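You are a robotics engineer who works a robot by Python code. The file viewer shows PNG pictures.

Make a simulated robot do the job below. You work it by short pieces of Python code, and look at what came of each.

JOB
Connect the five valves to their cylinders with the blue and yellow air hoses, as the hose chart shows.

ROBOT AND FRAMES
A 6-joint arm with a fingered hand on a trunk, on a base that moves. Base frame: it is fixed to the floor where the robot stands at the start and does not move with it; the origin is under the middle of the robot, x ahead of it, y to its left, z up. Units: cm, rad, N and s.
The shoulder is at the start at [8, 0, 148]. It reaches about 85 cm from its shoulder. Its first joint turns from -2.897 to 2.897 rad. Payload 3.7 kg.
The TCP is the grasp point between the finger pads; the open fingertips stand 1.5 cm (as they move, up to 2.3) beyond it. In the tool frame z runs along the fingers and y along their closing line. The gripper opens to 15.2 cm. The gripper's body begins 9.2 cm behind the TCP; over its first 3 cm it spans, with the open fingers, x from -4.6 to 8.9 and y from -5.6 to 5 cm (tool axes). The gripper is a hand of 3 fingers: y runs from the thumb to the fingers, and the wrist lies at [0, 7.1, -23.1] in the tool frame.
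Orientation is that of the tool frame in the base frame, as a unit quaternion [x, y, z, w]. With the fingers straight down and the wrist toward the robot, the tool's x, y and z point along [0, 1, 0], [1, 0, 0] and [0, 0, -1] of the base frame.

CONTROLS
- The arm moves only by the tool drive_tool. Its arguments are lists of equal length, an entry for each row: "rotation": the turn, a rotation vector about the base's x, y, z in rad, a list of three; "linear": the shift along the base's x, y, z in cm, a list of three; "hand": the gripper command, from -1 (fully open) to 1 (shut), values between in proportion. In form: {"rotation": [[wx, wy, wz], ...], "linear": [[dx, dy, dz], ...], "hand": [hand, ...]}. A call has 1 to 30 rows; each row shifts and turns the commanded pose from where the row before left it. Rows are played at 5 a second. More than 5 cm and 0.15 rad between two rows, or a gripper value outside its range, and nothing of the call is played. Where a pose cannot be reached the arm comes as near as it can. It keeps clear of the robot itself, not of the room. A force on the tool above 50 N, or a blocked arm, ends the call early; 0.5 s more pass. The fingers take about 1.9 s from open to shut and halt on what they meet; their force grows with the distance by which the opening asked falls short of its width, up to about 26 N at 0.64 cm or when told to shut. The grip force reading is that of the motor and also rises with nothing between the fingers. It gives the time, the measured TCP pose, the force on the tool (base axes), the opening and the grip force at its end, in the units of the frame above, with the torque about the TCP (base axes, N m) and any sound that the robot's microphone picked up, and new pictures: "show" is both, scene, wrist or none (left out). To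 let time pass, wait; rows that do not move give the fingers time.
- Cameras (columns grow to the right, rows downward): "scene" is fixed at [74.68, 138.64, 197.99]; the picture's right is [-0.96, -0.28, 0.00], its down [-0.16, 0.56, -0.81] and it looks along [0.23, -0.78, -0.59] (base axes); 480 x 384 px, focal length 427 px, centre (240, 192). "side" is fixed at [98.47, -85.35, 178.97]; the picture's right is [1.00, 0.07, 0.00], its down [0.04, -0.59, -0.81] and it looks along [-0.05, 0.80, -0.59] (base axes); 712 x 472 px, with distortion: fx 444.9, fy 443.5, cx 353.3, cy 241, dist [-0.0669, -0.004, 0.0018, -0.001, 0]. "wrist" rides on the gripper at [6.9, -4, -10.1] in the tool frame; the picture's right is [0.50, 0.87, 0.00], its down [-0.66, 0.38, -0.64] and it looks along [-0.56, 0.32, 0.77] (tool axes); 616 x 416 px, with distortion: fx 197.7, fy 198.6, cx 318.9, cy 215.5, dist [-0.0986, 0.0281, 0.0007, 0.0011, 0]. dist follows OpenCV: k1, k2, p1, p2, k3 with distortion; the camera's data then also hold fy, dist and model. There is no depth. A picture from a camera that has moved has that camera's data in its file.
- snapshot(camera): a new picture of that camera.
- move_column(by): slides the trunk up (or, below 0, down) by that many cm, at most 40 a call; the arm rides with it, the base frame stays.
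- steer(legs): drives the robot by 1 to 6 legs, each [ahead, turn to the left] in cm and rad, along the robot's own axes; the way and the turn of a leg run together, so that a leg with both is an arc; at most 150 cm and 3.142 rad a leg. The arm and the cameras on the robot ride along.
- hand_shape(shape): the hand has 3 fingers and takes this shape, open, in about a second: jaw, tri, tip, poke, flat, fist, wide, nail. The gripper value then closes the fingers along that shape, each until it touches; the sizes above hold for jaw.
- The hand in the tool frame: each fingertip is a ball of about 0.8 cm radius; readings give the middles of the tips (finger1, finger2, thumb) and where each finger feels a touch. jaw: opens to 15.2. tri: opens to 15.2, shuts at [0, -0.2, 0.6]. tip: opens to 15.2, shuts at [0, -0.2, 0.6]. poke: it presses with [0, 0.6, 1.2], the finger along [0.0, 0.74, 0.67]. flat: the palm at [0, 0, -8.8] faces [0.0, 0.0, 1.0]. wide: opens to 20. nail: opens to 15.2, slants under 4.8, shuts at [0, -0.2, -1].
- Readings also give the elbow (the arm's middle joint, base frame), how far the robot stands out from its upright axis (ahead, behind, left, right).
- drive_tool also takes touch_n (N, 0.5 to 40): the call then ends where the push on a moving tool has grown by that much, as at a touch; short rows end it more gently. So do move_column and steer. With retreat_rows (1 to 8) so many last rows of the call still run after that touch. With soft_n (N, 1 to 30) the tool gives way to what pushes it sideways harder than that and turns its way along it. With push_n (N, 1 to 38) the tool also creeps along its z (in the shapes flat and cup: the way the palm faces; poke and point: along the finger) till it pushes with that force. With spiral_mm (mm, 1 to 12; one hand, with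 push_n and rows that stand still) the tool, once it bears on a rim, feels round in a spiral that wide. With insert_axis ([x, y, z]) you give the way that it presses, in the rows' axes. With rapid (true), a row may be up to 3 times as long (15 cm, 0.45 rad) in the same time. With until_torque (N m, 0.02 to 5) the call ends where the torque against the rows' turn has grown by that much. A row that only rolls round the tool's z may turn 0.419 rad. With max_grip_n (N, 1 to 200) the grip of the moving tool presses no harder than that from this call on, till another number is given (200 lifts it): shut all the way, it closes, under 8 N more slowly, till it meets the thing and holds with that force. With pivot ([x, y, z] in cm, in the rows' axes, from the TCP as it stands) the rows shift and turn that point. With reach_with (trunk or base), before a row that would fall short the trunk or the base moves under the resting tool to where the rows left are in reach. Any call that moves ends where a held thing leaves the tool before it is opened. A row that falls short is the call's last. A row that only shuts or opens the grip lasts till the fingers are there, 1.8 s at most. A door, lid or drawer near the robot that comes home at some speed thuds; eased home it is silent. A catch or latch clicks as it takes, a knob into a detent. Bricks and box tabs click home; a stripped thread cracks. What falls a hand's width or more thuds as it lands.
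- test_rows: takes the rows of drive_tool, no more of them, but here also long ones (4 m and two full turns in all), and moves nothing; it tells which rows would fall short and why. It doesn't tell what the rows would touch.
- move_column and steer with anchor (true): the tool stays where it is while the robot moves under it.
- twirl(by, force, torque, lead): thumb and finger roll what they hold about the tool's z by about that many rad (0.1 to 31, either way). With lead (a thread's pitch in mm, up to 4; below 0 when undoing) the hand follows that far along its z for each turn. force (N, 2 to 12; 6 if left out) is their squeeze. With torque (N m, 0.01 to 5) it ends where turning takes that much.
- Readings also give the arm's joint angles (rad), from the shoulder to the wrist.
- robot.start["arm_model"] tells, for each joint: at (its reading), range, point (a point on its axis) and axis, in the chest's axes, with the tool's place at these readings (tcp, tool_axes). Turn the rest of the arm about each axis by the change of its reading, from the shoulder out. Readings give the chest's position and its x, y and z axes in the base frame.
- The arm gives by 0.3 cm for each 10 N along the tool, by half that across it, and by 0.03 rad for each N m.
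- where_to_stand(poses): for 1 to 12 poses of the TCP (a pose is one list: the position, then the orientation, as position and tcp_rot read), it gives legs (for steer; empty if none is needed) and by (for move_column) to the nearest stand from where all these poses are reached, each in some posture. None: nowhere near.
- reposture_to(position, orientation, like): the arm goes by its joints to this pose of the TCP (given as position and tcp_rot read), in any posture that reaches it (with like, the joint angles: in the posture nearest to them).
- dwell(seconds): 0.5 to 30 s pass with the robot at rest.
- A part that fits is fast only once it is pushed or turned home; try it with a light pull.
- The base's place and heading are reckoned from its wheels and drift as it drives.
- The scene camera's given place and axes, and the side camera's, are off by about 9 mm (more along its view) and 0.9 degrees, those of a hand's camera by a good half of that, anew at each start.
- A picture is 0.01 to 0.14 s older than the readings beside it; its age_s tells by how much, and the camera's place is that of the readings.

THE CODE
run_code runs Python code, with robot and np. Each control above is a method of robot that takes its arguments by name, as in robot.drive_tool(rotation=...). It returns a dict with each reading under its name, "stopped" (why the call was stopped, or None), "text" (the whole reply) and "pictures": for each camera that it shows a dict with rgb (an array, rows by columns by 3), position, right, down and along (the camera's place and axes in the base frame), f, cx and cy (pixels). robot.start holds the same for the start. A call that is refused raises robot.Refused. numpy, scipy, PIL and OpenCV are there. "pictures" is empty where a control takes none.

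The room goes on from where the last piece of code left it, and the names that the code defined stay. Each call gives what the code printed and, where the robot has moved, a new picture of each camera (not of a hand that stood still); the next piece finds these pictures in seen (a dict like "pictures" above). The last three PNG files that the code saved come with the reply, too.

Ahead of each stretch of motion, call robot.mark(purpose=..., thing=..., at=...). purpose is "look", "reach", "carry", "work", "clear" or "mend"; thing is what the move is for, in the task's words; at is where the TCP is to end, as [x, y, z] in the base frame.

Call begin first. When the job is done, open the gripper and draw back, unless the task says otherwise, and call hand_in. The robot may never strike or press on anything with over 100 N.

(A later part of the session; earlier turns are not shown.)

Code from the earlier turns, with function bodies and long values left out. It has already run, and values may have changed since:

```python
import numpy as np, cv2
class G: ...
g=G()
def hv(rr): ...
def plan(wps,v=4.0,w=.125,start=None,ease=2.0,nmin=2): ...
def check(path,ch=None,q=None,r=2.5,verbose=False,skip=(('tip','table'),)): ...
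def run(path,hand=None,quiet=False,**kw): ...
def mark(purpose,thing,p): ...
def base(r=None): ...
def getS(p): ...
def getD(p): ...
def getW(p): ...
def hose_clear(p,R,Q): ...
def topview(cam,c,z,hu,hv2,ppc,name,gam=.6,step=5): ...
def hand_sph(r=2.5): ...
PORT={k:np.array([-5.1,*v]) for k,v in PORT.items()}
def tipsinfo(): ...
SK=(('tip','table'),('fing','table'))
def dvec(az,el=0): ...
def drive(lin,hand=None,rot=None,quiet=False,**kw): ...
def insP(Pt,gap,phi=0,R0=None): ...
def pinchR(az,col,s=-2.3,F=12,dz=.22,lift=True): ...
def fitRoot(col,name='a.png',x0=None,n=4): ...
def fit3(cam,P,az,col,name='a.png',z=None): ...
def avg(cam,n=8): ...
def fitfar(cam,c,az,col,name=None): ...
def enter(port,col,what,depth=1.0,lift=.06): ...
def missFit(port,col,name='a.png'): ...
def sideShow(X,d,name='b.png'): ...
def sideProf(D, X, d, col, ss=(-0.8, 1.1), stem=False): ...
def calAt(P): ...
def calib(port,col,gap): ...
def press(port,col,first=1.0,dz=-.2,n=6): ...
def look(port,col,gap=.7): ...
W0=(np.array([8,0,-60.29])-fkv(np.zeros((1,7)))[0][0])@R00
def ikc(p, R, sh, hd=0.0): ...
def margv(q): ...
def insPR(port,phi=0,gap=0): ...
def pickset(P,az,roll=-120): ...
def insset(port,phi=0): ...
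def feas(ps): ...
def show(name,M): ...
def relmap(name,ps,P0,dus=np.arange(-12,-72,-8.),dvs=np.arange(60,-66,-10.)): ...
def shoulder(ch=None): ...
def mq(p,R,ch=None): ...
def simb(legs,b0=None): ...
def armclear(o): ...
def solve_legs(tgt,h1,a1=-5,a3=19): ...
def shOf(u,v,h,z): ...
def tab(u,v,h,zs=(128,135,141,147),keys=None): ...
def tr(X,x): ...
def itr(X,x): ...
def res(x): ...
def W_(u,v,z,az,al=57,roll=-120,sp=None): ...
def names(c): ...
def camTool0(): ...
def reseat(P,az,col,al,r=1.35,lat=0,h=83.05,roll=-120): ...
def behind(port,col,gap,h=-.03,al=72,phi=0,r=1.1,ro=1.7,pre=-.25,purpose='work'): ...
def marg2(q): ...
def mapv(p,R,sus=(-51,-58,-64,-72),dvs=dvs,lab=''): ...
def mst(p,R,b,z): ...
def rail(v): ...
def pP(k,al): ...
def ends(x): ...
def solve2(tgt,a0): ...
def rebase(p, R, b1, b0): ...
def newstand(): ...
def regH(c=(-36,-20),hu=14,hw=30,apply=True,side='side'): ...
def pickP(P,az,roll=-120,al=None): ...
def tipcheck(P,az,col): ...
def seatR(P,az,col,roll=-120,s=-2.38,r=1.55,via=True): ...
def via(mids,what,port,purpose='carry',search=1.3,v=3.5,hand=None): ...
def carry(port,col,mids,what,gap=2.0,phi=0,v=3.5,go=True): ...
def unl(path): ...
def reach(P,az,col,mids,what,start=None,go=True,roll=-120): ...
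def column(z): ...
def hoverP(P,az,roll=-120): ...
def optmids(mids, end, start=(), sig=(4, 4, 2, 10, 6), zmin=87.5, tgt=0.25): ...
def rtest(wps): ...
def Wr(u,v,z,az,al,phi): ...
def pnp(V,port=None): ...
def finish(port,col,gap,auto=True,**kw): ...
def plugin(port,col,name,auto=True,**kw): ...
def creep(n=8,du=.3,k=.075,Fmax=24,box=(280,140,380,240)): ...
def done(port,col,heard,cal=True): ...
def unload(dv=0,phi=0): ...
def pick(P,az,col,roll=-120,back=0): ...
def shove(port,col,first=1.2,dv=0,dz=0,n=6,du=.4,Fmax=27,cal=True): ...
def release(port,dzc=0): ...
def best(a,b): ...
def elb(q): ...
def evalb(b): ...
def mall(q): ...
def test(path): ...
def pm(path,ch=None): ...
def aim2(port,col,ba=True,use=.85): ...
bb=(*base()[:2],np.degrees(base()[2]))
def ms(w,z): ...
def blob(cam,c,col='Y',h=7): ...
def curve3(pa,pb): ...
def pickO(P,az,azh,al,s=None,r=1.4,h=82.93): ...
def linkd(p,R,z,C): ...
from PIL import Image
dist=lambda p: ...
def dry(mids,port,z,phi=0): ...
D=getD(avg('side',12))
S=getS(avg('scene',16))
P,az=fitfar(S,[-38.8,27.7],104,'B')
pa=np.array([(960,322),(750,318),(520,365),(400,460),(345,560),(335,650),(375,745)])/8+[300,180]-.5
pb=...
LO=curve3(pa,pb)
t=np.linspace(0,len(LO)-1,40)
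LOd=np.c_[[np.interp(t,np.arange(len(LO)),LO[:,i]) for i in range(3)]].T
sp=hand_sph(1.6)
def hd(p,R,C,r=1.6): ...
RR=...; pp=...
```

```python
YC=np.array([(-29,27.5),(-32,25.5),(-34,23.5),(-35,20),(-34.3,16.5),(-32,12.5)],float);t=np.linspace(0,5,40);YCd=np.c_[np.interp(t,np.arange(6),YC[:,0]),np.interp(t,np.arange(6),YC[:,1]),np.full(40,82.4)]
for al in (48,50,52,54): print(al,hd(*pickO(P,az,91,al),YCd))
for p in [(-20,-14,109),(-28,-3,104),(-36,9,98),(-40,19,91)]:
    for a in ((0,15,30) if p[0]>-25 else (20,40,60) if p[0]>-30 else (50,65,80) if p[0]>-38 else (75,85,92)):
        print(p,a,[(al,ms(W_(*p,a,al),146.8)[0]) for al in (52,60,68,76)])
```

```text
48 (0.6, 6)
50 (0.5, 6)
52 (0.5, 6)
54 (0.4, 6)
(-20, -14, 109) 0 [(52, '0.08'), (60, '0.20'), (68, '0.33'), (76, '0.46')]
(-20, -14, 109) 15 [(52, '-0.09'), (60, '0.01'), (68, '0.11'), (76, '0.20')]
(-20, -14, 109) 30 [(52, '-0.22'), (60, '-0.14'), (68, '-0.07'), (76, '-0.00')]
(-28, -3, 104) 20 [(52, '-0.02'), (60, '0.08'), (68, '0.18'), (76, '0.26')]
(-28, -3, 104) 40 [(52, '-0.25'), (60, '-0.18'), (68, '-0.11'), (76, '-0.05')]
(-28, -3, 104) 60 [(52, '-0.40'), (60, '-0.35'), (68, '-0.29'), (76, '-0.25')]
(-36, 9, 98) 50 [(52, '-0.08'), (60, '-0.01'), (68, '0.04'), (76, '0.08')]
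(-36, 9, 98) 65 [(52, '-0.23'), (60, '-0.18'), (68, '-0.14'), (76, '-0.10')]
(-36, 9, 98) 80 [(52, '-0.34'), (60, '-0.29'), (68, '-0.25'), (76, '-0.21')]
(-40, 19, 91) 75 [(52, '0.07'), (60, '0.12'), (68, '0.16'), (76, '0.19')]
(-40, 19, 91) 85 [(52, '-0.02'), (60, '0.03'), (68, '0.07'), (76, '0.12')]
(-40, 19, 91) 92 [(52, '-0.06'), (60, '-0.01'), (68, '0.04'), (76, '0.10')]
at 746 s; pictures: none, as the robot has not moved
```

```python
g.al=52;AZH=91
pp,RR=pickO(P,az,AZH,52);ph=pp-3.2*RR[:,2]+[0,0,g.hz];print(pp,ph,g.hz)
mids=[W_(-20,-13,109,2,66),W_(-32,2,102,18,62),W_(-41,15.5,94,52,58)]
path=plan(unload()+mids+[(ph,RR,2.5)],w=.135);check(path,r=1.7,skip=SK);print(test(path),g.ok)
print([hd(p,R,LOd)[0] for p,R in zip(*path)])
q=ikc(np.array(path[0]),np.array(path[1]),shoulder(),base()[2]);print(mall(q).round(2))
```

```text
[-38.01  24.9   83.86] [-37.97  22.38  86.43] 0.6
rows 23 ikerr 0.01 dq 0.19 jmargin 0.18 q_end [-1.43  0.28  0.    0.96  0.53 -1.79 -0.66] [(1.6, 'tip', 'INDEX', 0), (3.0, 'fing', 'INDEX', 0), (4.2, 'tip', 'CLAMP', 0)]
margin min 0.18 at 21/23, end 0.21, largest joint step 0.19, q1 -1.43..-0.61, elbow x 3.5
every row is in reach
True True
[34.0, 34.0, 34.2, 35.1, 35.6, 34.5, 32.6, 30.4, 28.3, 25.8, 23.3, 20.9, 18.3, 15.5, 13.2, 11.5, 10.2, 8.6, 7.0, 5.8, 4.7, 3.0, 1.0, 0.3]
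[0.6  0.6  0.58 0.46 0.38 0.34 0.3  0.28 0.26 0.26 0.26 0.26 0.27 0.27 0.26 0.25 0.24 0.22 0.21 0.19 0.18 0.18 0.19 0.21]
at 746 s; pictures: scene, wrist, side
```

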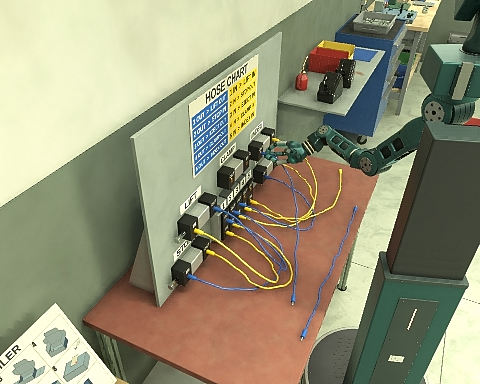

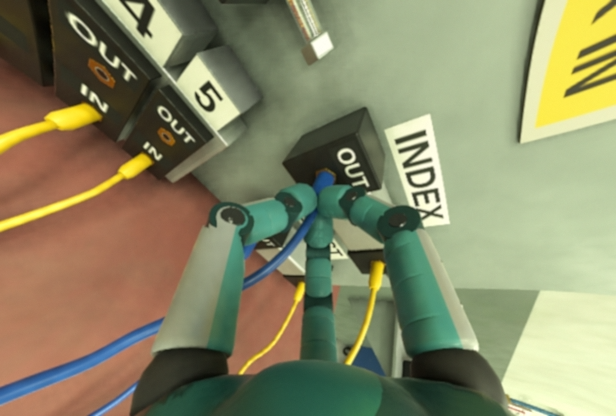

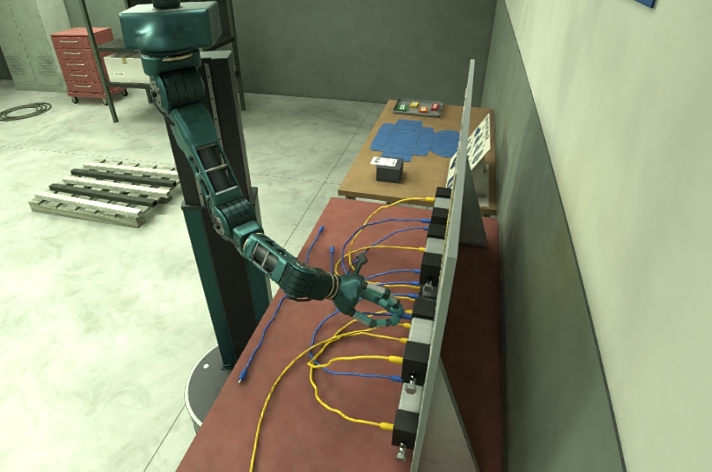

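```python
mark('reach','blue air hose for valve 5 OUT',pp);run(unl(path),hand=hv(1.6),max_grip_n=12)
cam=getW(avg('wrist',3));P1,az1=fit3(cam,P,az,'B');print(P1,az1)
S=getS(avg('scene',10));Image.fromarray(S['rgb'].astype(np.uint8)[190:350,200:400]).resize((1200,960),Image.BICUBIC).save('c.png')
```

```text
t 750.8 stop None p [-38.35  22.33  86.35] F [ 0.22 -0.57  0.4 ] w 1.7 gf 0.0 {"joints allow a turn about the tool's z of": [0.873, -2.269], 'stops so far': 1}
   off target [ 0.52 -0.05 -0.08] ang 0.013
fit3 [-38.75  27.37  82.7 ] az 104.1 rms 0.16 [78, 17, 14]
[-38.75  27.37  82.7 ] 104.11983775651447
at 751 s; pictures: scene, wrist, side, a.png, c.png
```

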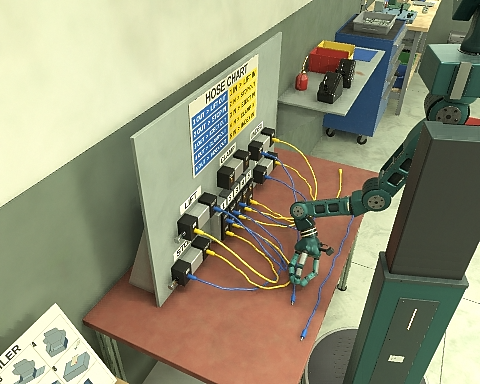

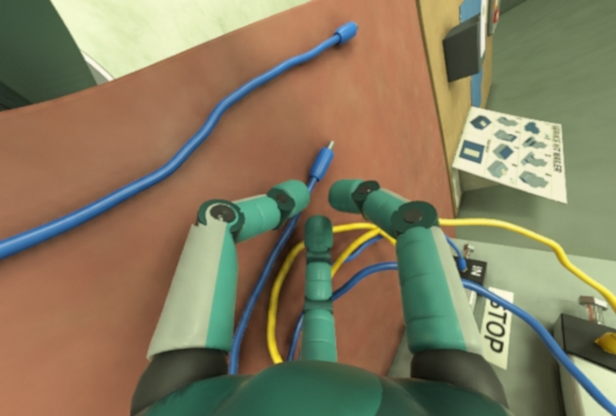

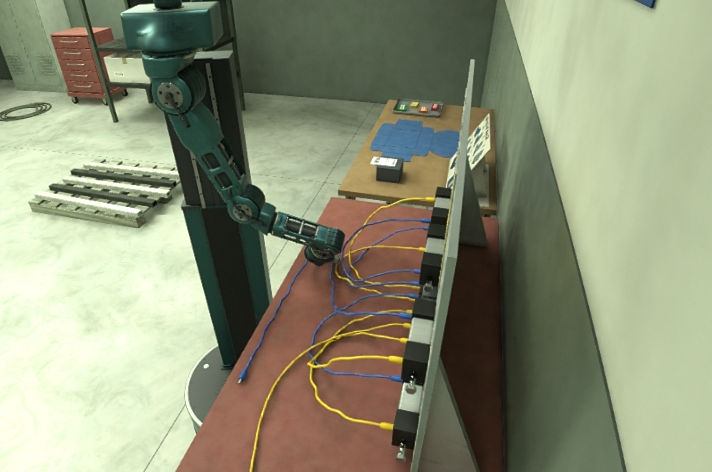

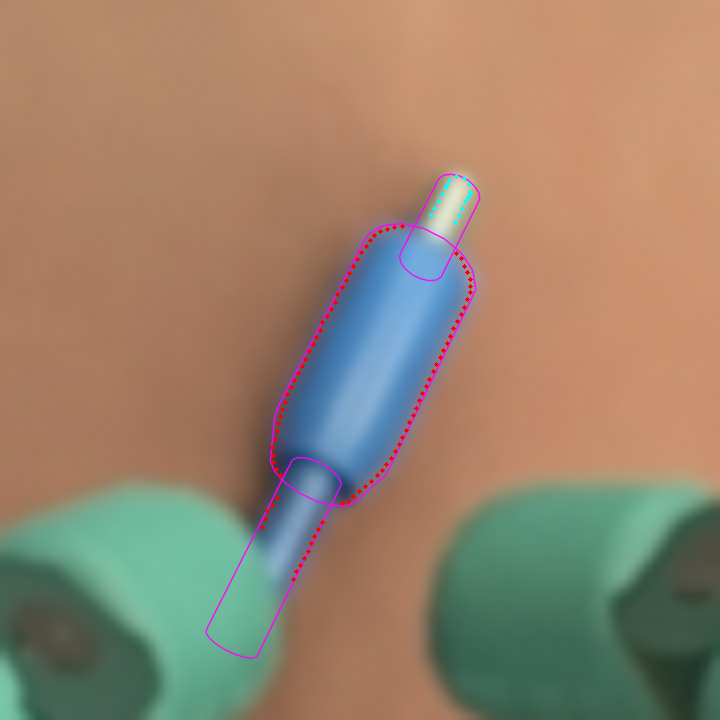

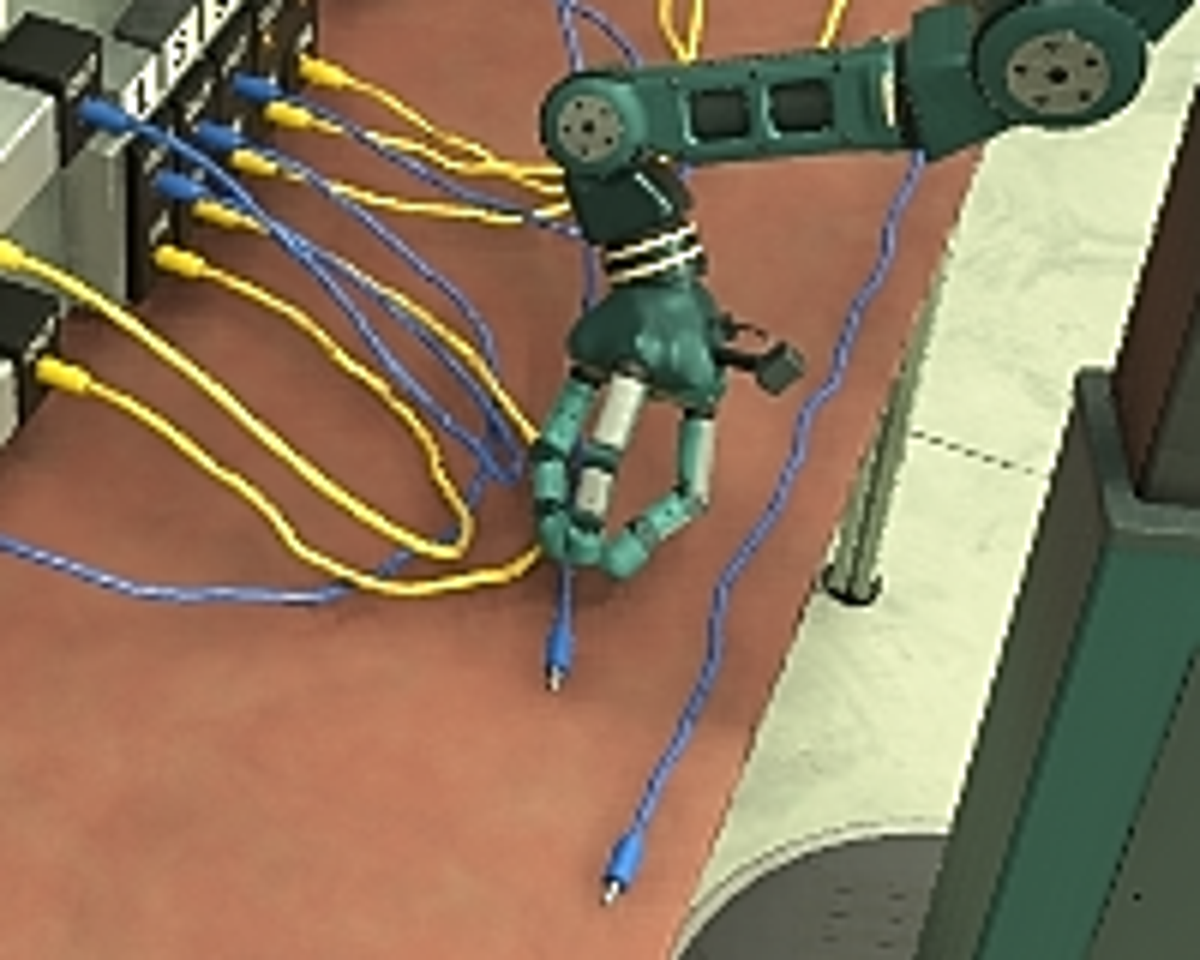

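```python
def pickOff(P,az,azh,col,back=0):
    pa,Ra=pickO(P,az,azh,g.al,s=-2.4,r=1.55,h=83.0)
    path=plan([(pa-1.0*Ra[:,2]+[0,0,.8],Ra,1.6),(pa,Ra,.9)]);check(path,r=1.55,skip=SK);assert g.ok and mq(pa,Ra)[0]>.1
    run(path,hand=hv(1.55),quiet=True);drive([[0,0,0]]*2,push_n=2.5,insert_axis=[0,0,-1],quiet=True);tipsinfo();P,az=tipcheck(P,az,col)
    tc=[t for t in (g.r.get('touch') or []) if t is not None];knuckle=any(t[2]<-.3 for t in tc)
    if abs(g.off[1])<.5 and abs(g.off[0]+2.35)<.7 and g.th.max()<(83.0 if knuckle else 83.2):
        pinchR(az,col,s=-2.4,dz=.18,lift=False);d=-back*dvec(az)
        drive([d*.2+[0,0,.4],d*.5+[0,0,.15],d*.3+[0,0,.7]] if back else [[0,0,.4],[0,0,.6]]);print(g.r['fingertips']);fitRoot(col);print(g.plug,g.rms);return True
    print('NOT PINCHED');g.P,g.az=P,az;return False
okp=pickOff(P1,az1,96,'B')
```

```text
rows 6 ikerr 0.01 dq 0.09 jmargin 0.21 q_end [-1.51  0.43  0.    0.62  0.51 -1.62 -0.77] [(5.0, 'palm', 'table', 6), (10.1, 'flange', 'table', 6), (10.2, 'cam', 'table', 6)]
   r [1.66 1.62 1.48] z [0.61 0.62 0.55] touch None
fit3 [-38.51  27.55  82.7 ] az 104.1 rms 0.22 [64, 20, 13]
pinch s -2.91 lat 0.24 h [82.97 83.1 ]
t 755.0 stop None p [-37.87  25.45  83.93] F [ 0.14 -0.18  3.4 ] w 0.01 gf 4.9 {'mean force': [-0.63, -0.65, 4.17], 'touch': [[0.32, 0.25, 1.32], None, None], "joints allow a turn about the tool's z of": [0.0, -2.269], 'stops so far': 1}
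[[0.57, 0.31, 0.69], [-0.86, 0.53, 0.86], [-0.02, -0.89, 0.84]] [84.02 83.03 83.04]
t 756.0 stop None p [-37.92  25.48  84.57] F [-0.14  0.69  0.2 ] w 0.01 gf 5.1 {"joints allow a turn about the tool's z of": [0.175, -2.269], 'stops so far': 1}
[[0.47, 0.29, 0.56], [-0.86, 0.53, 0.86], [-0.02, -0.89, 0.84]]
root: ahead 0.82 lat -0.11 up -0.20 yaw -0.8 pitch 3.2 rms 0.18 [45, 15, 0] tip [1.82 1.32 4.98]
(array([0.5 , 0.52, 2.86]), array([0.5 , 0.31, 0.81])) 0.1793320475338069
at 756 s; pictures: scene, wrist, side, b.png, a.png
```

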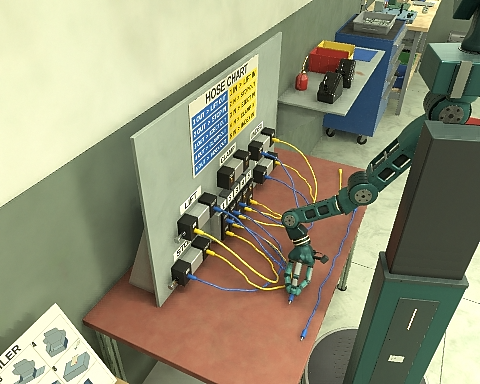

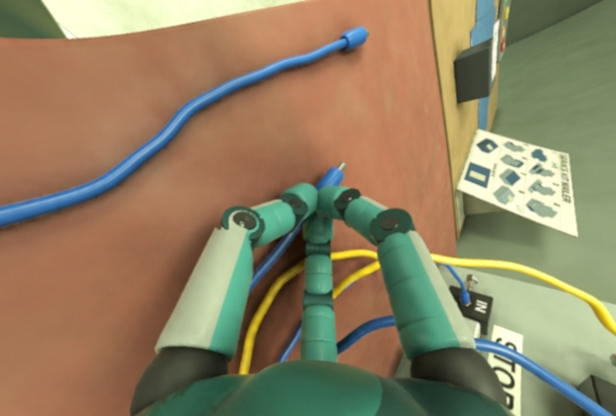

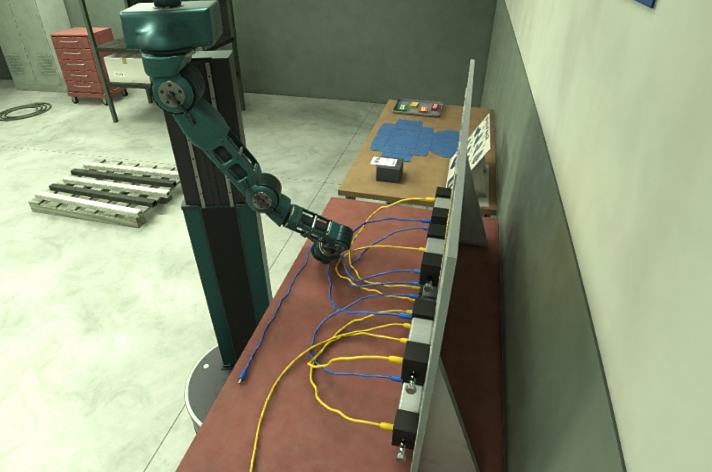

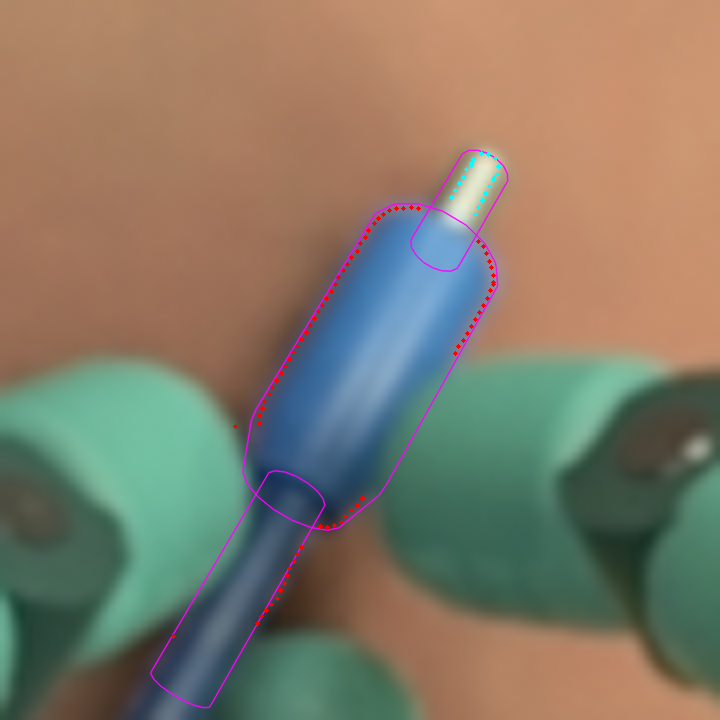

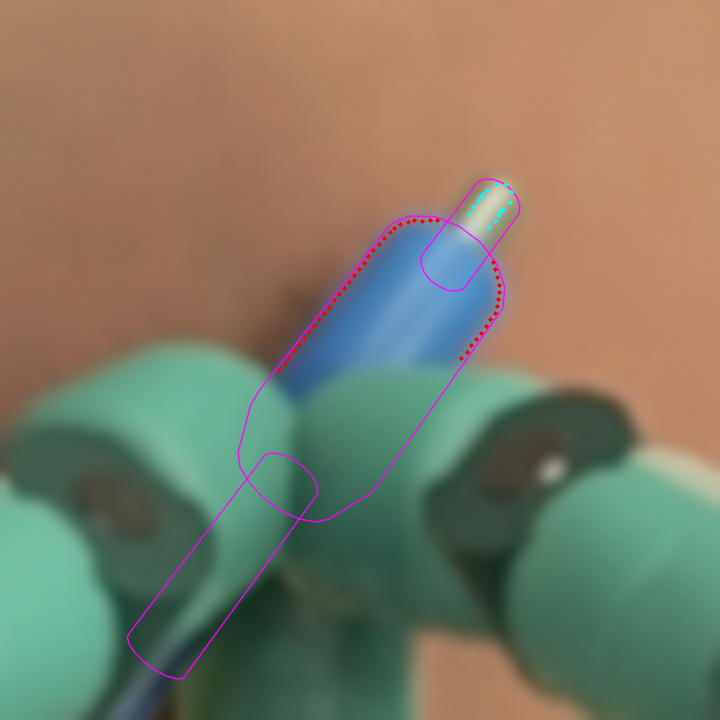

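```python
mids=[W_(-39.3,22.5,88.5,80,54),W_(-39.5,16,94,52,58),W_(-32,5,101,17,62),W_(-22,-7,102.5,2,59)]
path=plan(mids,v=3.3,w=.125);print([hd(p,R,LOd,.9)[0] for p,R in zip(*path)])
via(mids,'blue air hose for valve 5 OUT','5OUT',v=3.3);column(143.3);fitRoot('B');print(g.plug,g.rms)
S=getS(avg('scene',10));Image.fromarray(S['rgb'].astype(np.uint8)[130:290,200:400]).resize((1200,960),Image.BICUBIC).save('c.png')
D=getD(avg('side',8));Image.fromarray(D['rgb'].astype(np.uint8)[220:400,230:450]).resize((1320,1080),Image.BICUBIC).save('b.png')
```

```text
[-0.4, 0.2, 0.9, 2.9, 4.2, 5.0, 6.1, 7.6, 9.0, 10.4, 11.8, 13.5, 15.6, 17.3, 18.8, 20.6, 22.5, 23.9, 24.4]
rows 18 ikerr 0.01 dq 0.26 jmargin 0.20 q_end [-0.78  0.02  0.    1.84  0.81 -1.6   0.37] [(5.6, 'palm', 'table', 0), (10.7, 'flange', 'table', 0), (10.8, 'cam', 'table', 0)]
margin min 0.20 at 4/18, end 0.40, largest joint step 0.26, q1 -1.52..-0.78, elbow x 3.7
every row is in reach
t 760.0 stop None p [-21.93  -7.16 102.6 ] F [0.1  0.02 0.7 ] w 0.01 gf 4.8 {"joints allow a turn about the tool's z of": [2.269, -3.491], 'stops so far': 1}
   off target [ 0.07 -0.16  0.1 ] ang 0.008
['4OUT', '5OUT', 'CLAMP IN'] [0.1 0.1 0.1] [-0.1  -0.01  0.05]
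[-69.64   7.13  -1.24] [-21.93  -7.16 102.6 ]
chest [-69.7   7.1 143.4] [-22.02  -7.15  98.8 ] None
root: ahead 0.87 lat -0.07 up -0.13 yaw 0.6 pitch 3.1 rms 0.38 [48, 17, 0] tip [1.97 1.24 4.97]
(array([0.62, 0.49, 2.86]), array([0.52, 0.29, 0.81])) 0.3775615725234865
at 762 s; pictures: scene, wrist, side, a.png, c.png, b.png
```

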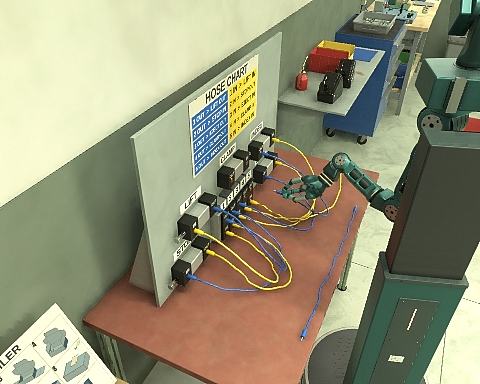

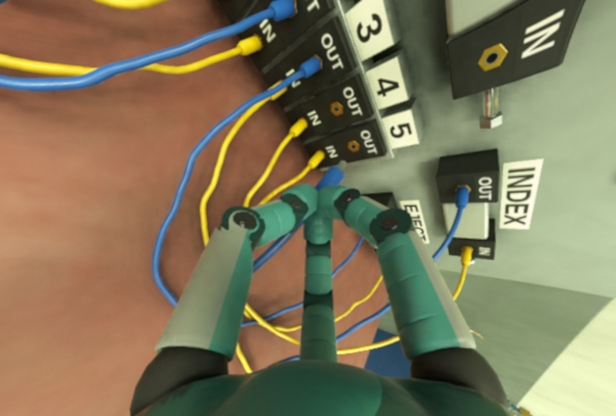

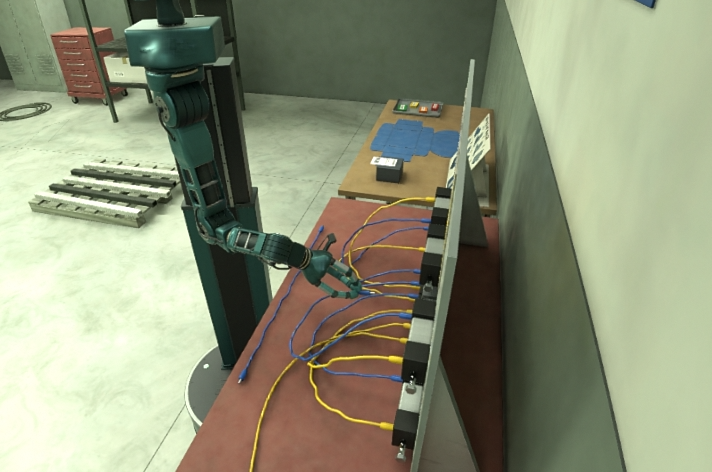

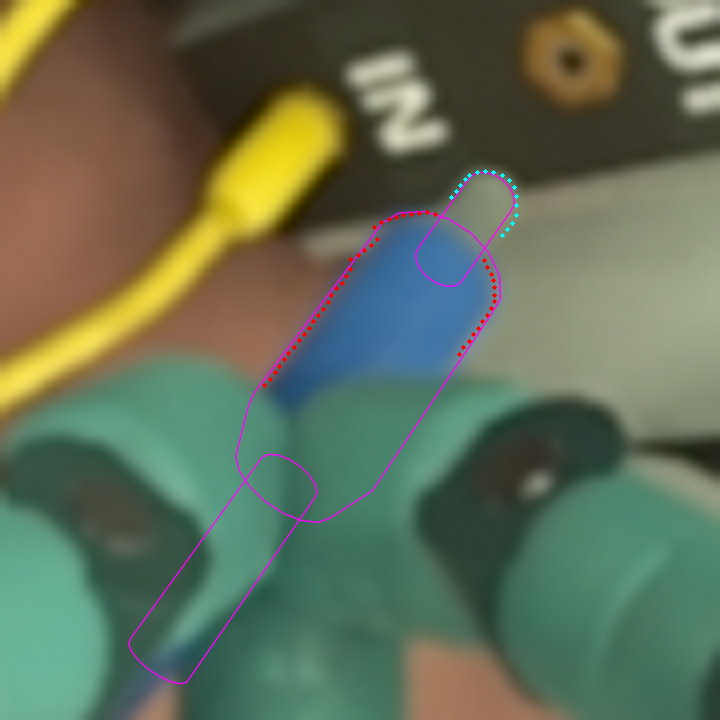

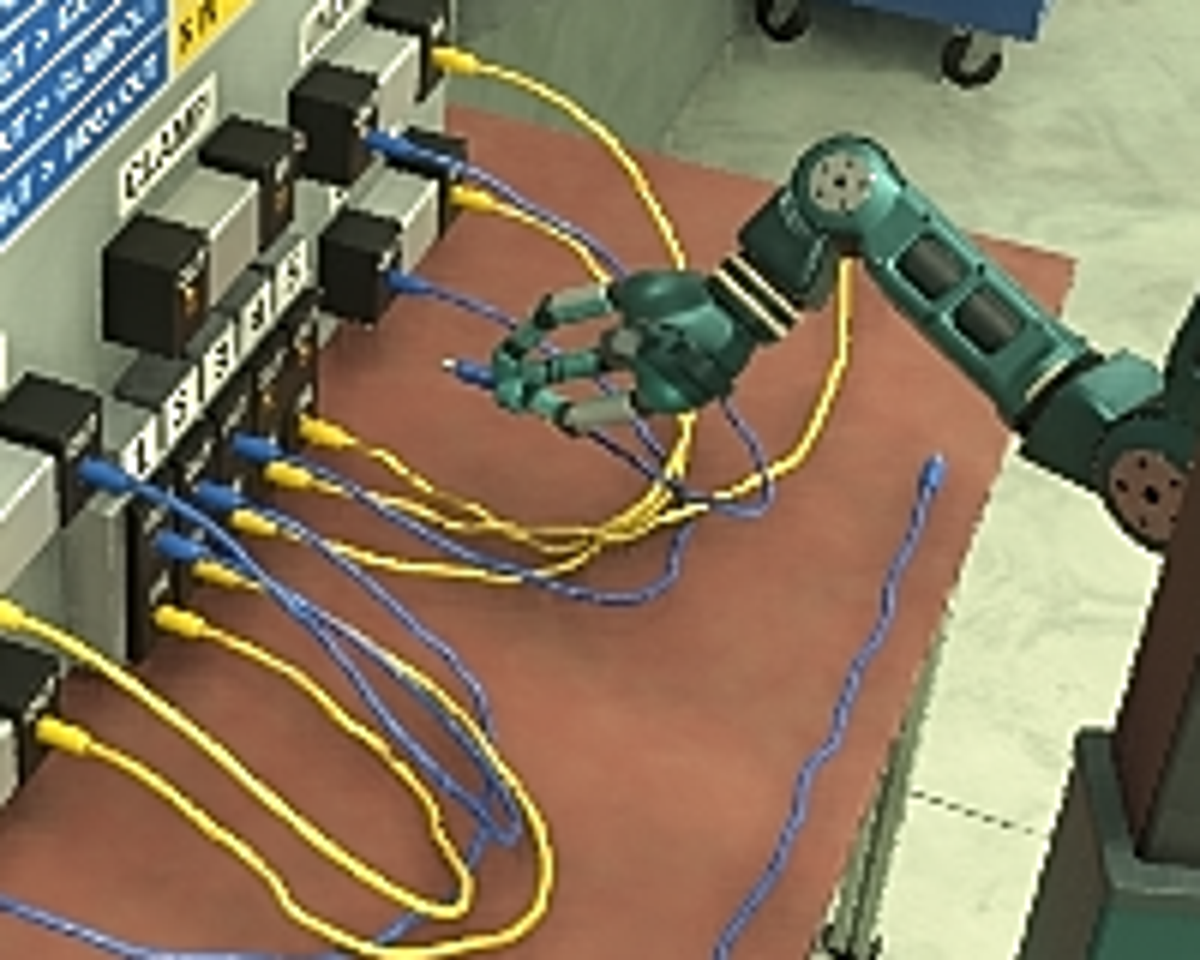

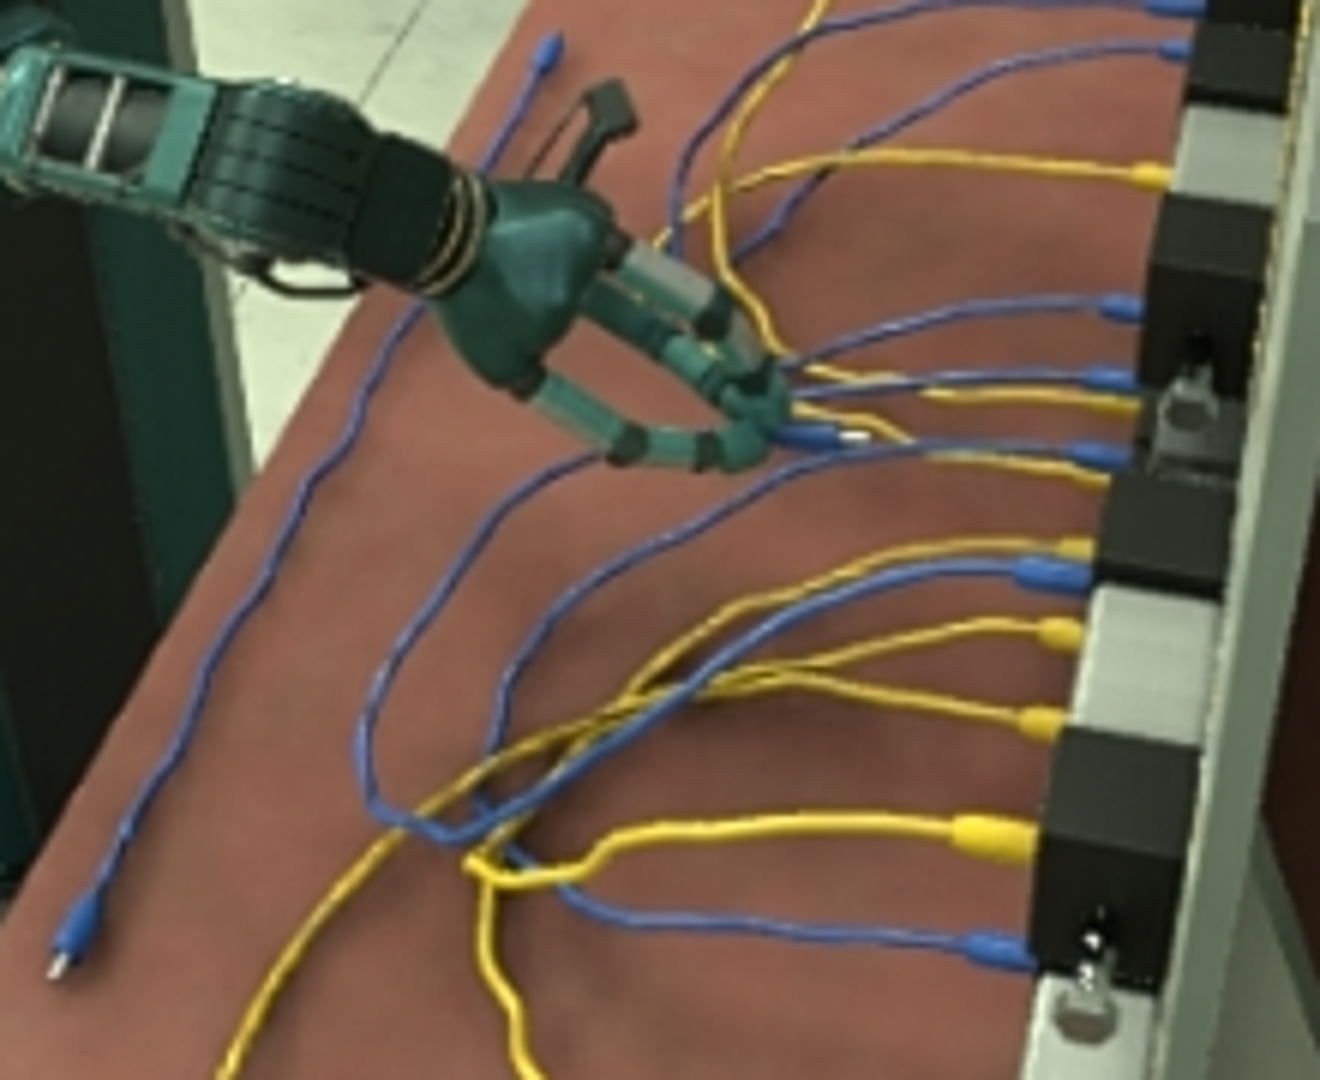

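```python
g.plug=(np.array([.56,.5,2.86]),np.array([.51,.3,.81])/np.linalg.norm([.51,.3,.81]))
carry('5OUT','B',[],'blue air hose for valve 5 OUT',v=3)
```

```text
rows 8 ikerr 0.00 dq 0.12 jmargin 0.41 q_end [-0.82  0.36  0.    1.24  0.76 -1.42  0.29] [(5.2, 'tip', 'valves', 8), (5.9, 'fing', 'valves', 8), (8.5, 'fing', 'CLAMP', 7)]
margin min 0.40 at 0/8, end 0.58, largest joint step 0.12, q1 -0.82..-0.78, elbow x 11.7
every row is in reach
t 763.7 stop None p [-12.54 -10.98  93.34] F [-0.23 -0.86 -0.5 ] w 0.01 gf 4.8 {"joints allow a turn about the tool's z of": [2.269, -3.491], 'stops so far': 1}
   off target [-0.05 -0.05 -0.13] ang 0.005
[[0.47, 0.29, 0.56], [-0.86, 0.53, 0.86], [-0.02, -0.89, 0.84]]
root: ahead 0.74 lat -0.10 up -0.16 yaw -0.9 pitch 6.0 rms 0.21 [45, 18, 0] tip [1.95 1.39 4.77]
['4OUT', '5OUT'] [0.1 0. ] shift [-0.05 -0.03  0.  ] tip [ -7.32 -11.26  92.48] dir [ 1.   -0.01  0.05] to hole [ 2.22  0.18 -0.1 ]
side: body -0.27 (117) stem -0.22 (129) cal -0.06 -> -0.21 True
=> e [2.06 0.29 0.04] dir [ 1.   -0.02  0.03]
at 764 s; pictures: scene, wrist, side, a.png, b.png
```

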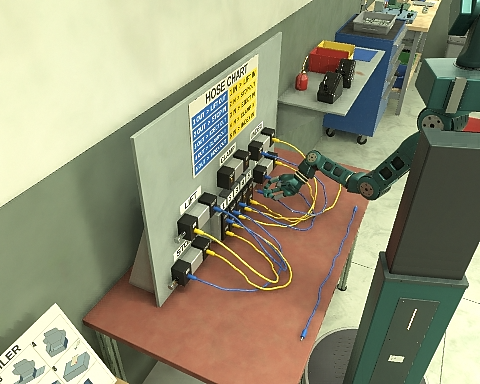

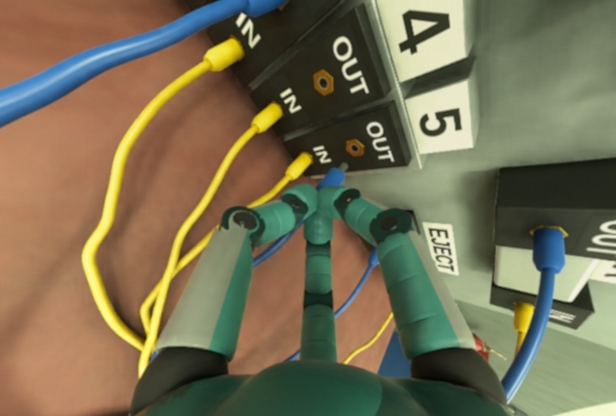

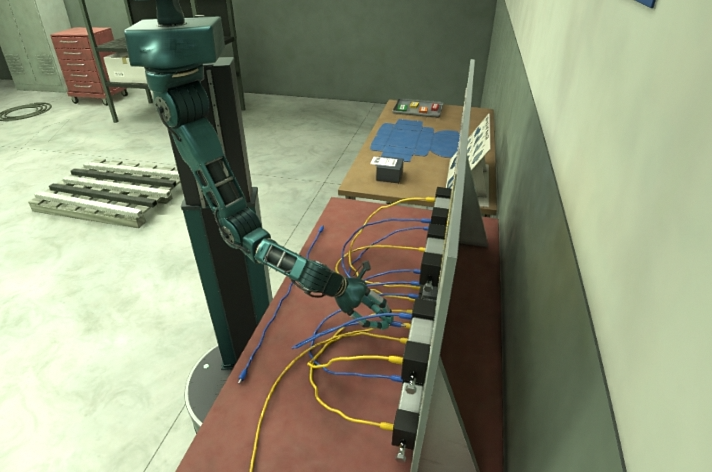

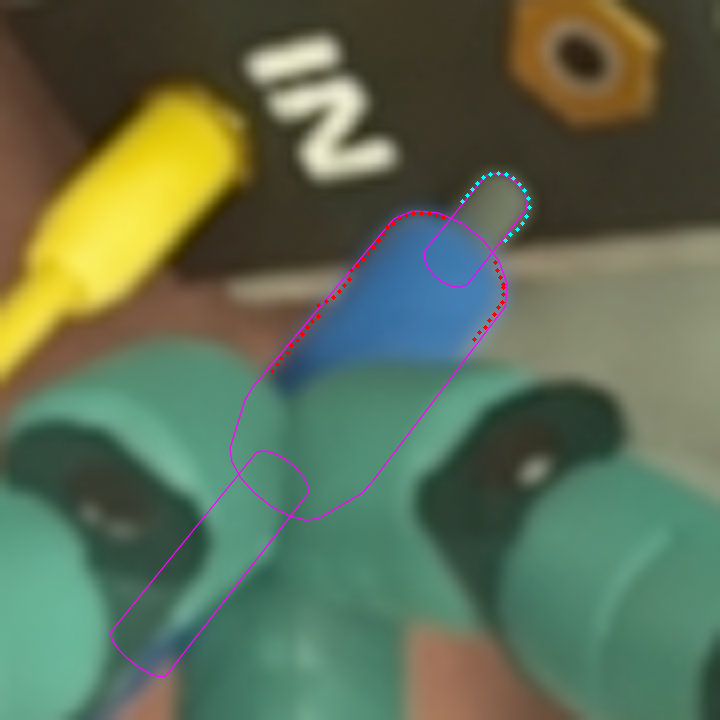

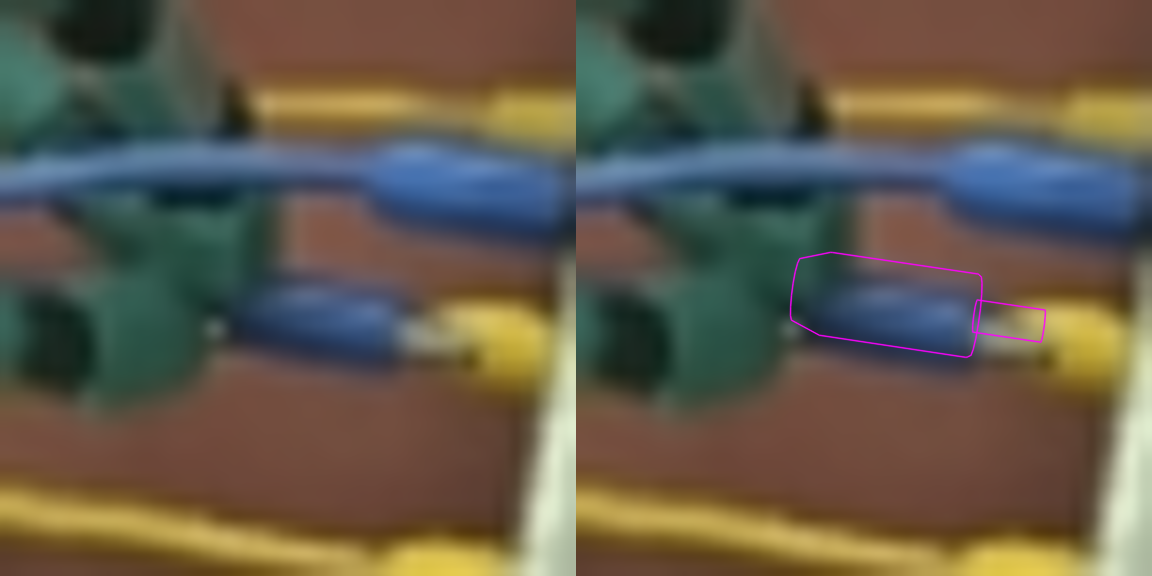

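```python
plugin('5OUT','B','blue air hose',al=71)
```

```text
entered F [-5.3 -0.1  0.6] None [[0.47, 0.29, 0.56], [-0.86, 0.53, 0.86], [-0.02, -0.89, 0.84]]
front gap 0.55 [ 0.17 -0.03] [-1.3  0.8] 1
step [-0.37 -0.45 -0.65] turn [ 0.   -0.35 -0.03] (0.7, array([-0.8 ,  0.36,  0.  ,  1.  ,  1.02, -1.12, -0.14]))
[(1.5, 'tip', 'valves'), (2.9, 'fing', 'valves'), (6.8, 'tip', 'panel')]
[-4.65 -0.13  0.6 ] [-0.9  0.9  0.1] 9.5 [[0.29, 0.23, 0.17], [-0.89, 0.51, 0.44], [-0.01, -0.97, 0.47]]
free fit [ 0.    0.02 -0.03] [ 0.8 -0.9]
tips rel. rear [[-1.03, -0.03, 0.94], [-1.06, -0.86, 0.02], [-1.02, 0.86, 0.03]] dir [ 1.    0.01 -0.02] rear-port [-3.55  0.   -0.01] side -0.15 (88) cal -0.06
[ -9.37 -10.97  92.99] [-16.5   1.5   0.8] 4.9 [[0.19, 0.17, 0.18], [-0.89, 0.51, 0.44], [0.0, -1.06, 0.61]] [True, False, True] None None
[ -8.89 -10.91  93.  ] [-16.7   0.7   1.5] 4.9 [[0.21, 0.15, 0.12], [-0.89, 0.51, 0.44], [0.0, -1.06, 0.61]] [True, False, True] snap None
front gap -0.08 [ 0.18 -0.08] [-1.3  0.5] 1
side offset in hole -0.04 (69), predicted -0.06
LATCHED 5OUT 17 ['1IN', '1OUT', '2IN', '2OUT', '3IN', '3OUT', '4IN', '5IN', '5OUT', 'EJECT IN', 'EJECT OUT', 'INDEX IN', 'INDEX OUT', 'LIFT IN', 'LIFT OUT', 'STOP IN', 'STOP OUT']
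at 772 s; pictures: scene, wrist, side, a.png, c.png, b.png
```

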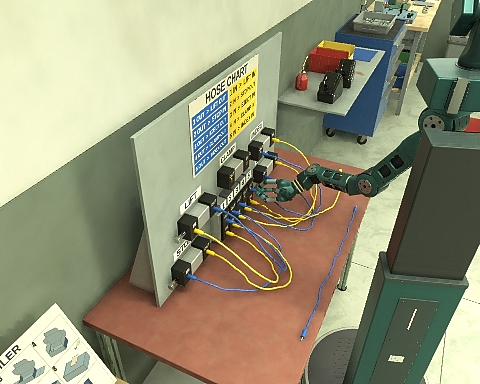

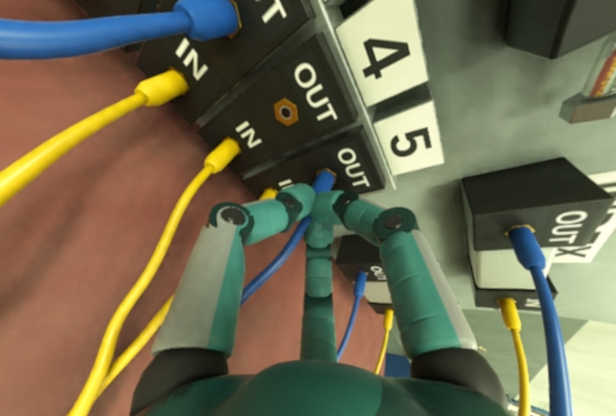

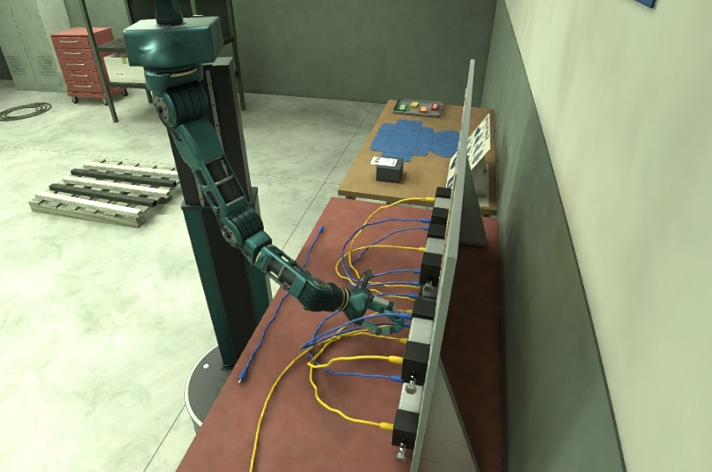

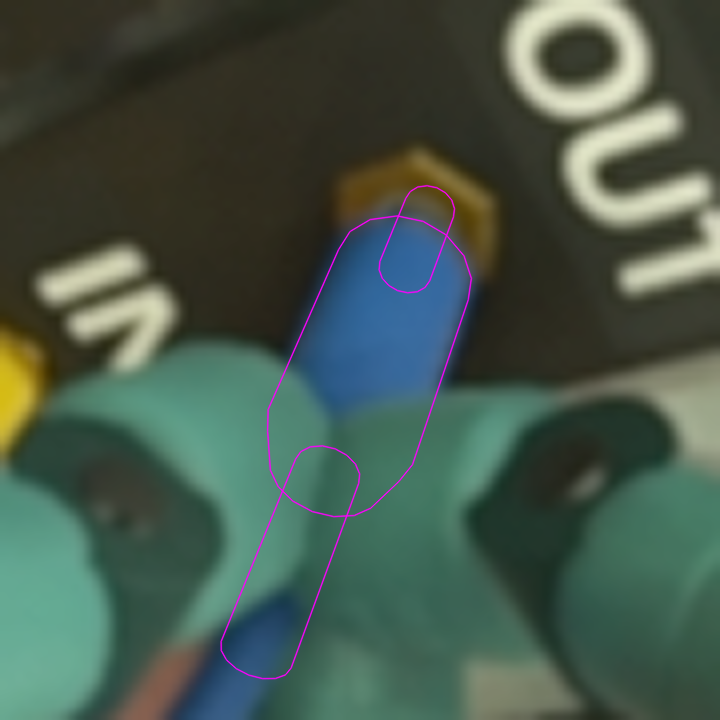

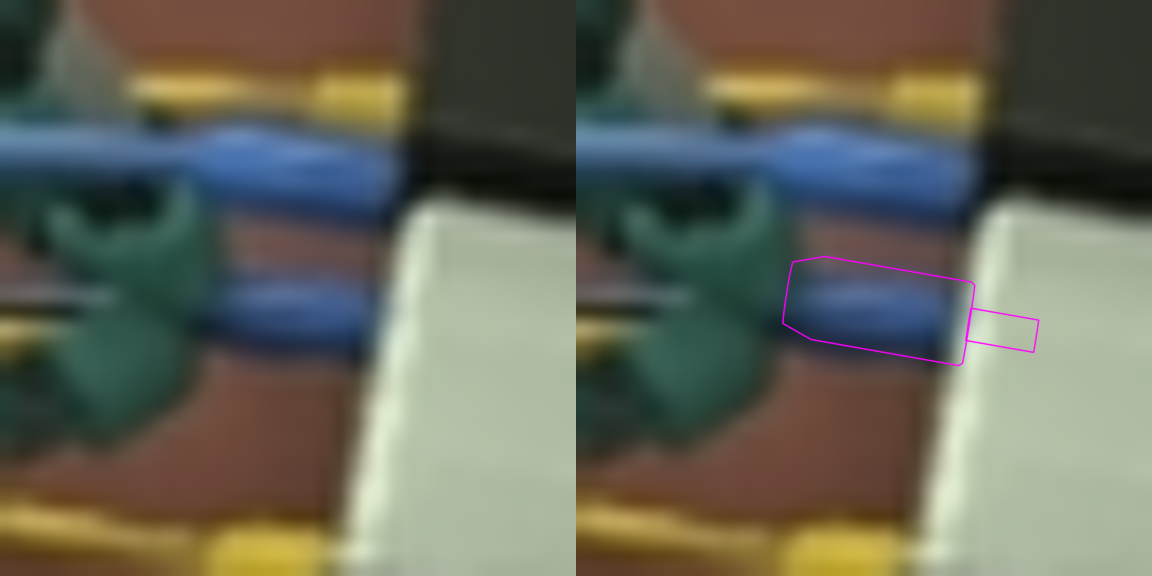

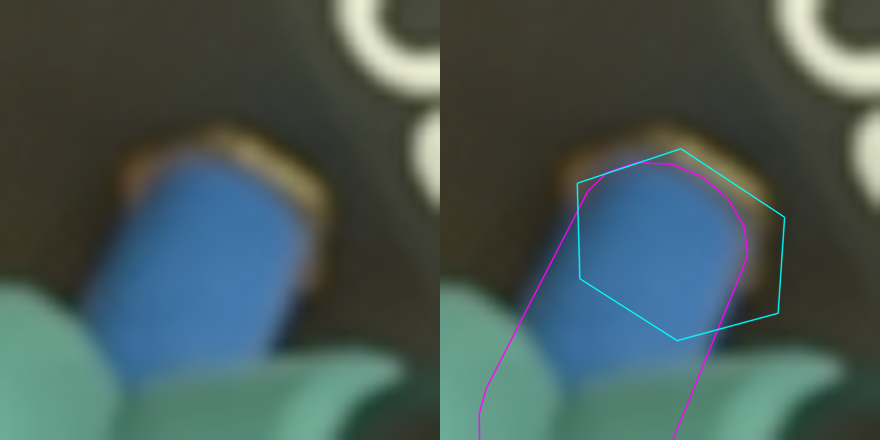

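```python
D=getD(avg('side',12));P,az=fitfar(D,[-46.4,-30],-90,'B');topview(D,(-35,-28),82.5,16,30,20,'a.png')
g.hb=3.6
for al in (48,51,54):
  g.al=al
  for z in (139,141,143.3,145,147):
    pp,RR=pickP(P,az);ph,Rh=hoverP(P,az);q=ikc(pp,RR,shOf(*bb,z),np.radians(bb[2]));qh=ikc(ph,Rh,shOf(*bb,z),np.radians(bb[2]));print(al,z,ms((pp,RR),z),ms((ph,Rh),z)[0],np.round(elb(q),1),np.round(elb(qh),1),ms(pP('4OUT',71),z)[0],ms(insP(PORT['4OUT'],2),z)[0])
g.al=51
```

```text
far fit [-46.43 -29.74] az -89
48 139 ('0.19', array([-0.53, -0.31,  0.  ,  1.88,  0.15, -0.86,  1.57])) 0.12 [ 1.9 -3.6] [ 0.8 -5.3] 0.86 0.47
48 141 ('0.21', array([-0.53, -0.3 ,  0.  ,  1.8 ,  0.16, -0.79,  1.56])) 0.13 [ 2.2 -3.4] [ 0.9 -5.3] 0.91 0.52
48 143.3 ('0.24', array([-0.53, -0.28,  0.  ,  1.69,  0.17, -0.7 ,  1.54])) 0.15 [ 2.6 -3.1] [ 1.2 -5.1] 0.81 0.59
48 145 ('0.27', array([-0.53, -0.27,  0.  ,  1.61,  0.18, -0.64,  1.52])) 0.17 [ 3.1 -2.8] [ 1.5 -4.8] 0.71 0.64
48 147 ('0.32', array([-0.53, -0.24,  0.  ,  1.51,  0.21, -0.56,  1.49])) 0.20 [ 3.8 -2.5] [ 1.9 -4.5] 0.56 0.70
51 139 ('0.17', array([-0.57, -0.33,  0.  ,  1.86,  0.08, -0.79,  1.62])) 0.11 [ 1.6 -4.1] [ 0.7 -6.1] 0.86 0.47
51 141 ('0.19', array([-0.57, -0.31,  0.  ,  1.77,  0.08, -0.71,  1.61])) 0.12 [ 1.9 -3.9] [ 0.8 -5.9] 0.91 0.52
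51 143.3 ('0.23', array([-0.57, -0.29,  0.  ,  1.67,  0.09, -0.63,  1.6 ])) 0.14 [ 2.5 -3.5] [ 1.2 -5.7] 0.81 0.59
51 145 ('0.26', array([-0.57, -0.28,  0.  ,  1.59,  0.1 , -0.57,  1.58])) 0.17 [ 3.  -3.2] [ 1.5 -5.4] 0.71 0.64
51 147 ('0.31', array([-0.57, -0.25,  0.  ,  1.49,  0.12, -0.49,  1.57])) 0.20 [ 3.7 -2.7] [ 2. -5.] 0.56 0.70
54 139 ('0.16', array([-0.61, -0.34,  0.  ,  1.84, -0.  , -0.72,  1.67])) 0.11 [ 1.4 -4.6] [ 0.7 -6.8] 0.86 0.47
54 141 ('0.19', array([-0.61, -0.32,  0.  ,  1.75, -0.01, -0.64,  1.67])) 0.13 [ 1.8 -4.3] [ 0.9 -6.6] 0.91 0.52
54 143.3 ('0.23', array([-0.61, -0.3 ,  0.  ,  1.64, -0.01, -0.56,  1.68])) 0.15 [ 2.4 -3.9] [ 1.3 -6.2] 0.81 0.59
54 145 ('0.26', array([-0.61, -0.28,  0.  ,  1.56, -0.01, -0.49,  1.68])) 0.18 [ 2.9 -3.5] [ 1.7 -5.9] 0.71 0.64
54 147 ('0.27', array([-0.61, -0.26,  0.  ,  1.45, -0.01, -0.42,  1.68])) 0.21 [ 3.7 -3. ] [ 2.2 -5.4] 0.56 0.70
at 772 s; pictures: a.png
```

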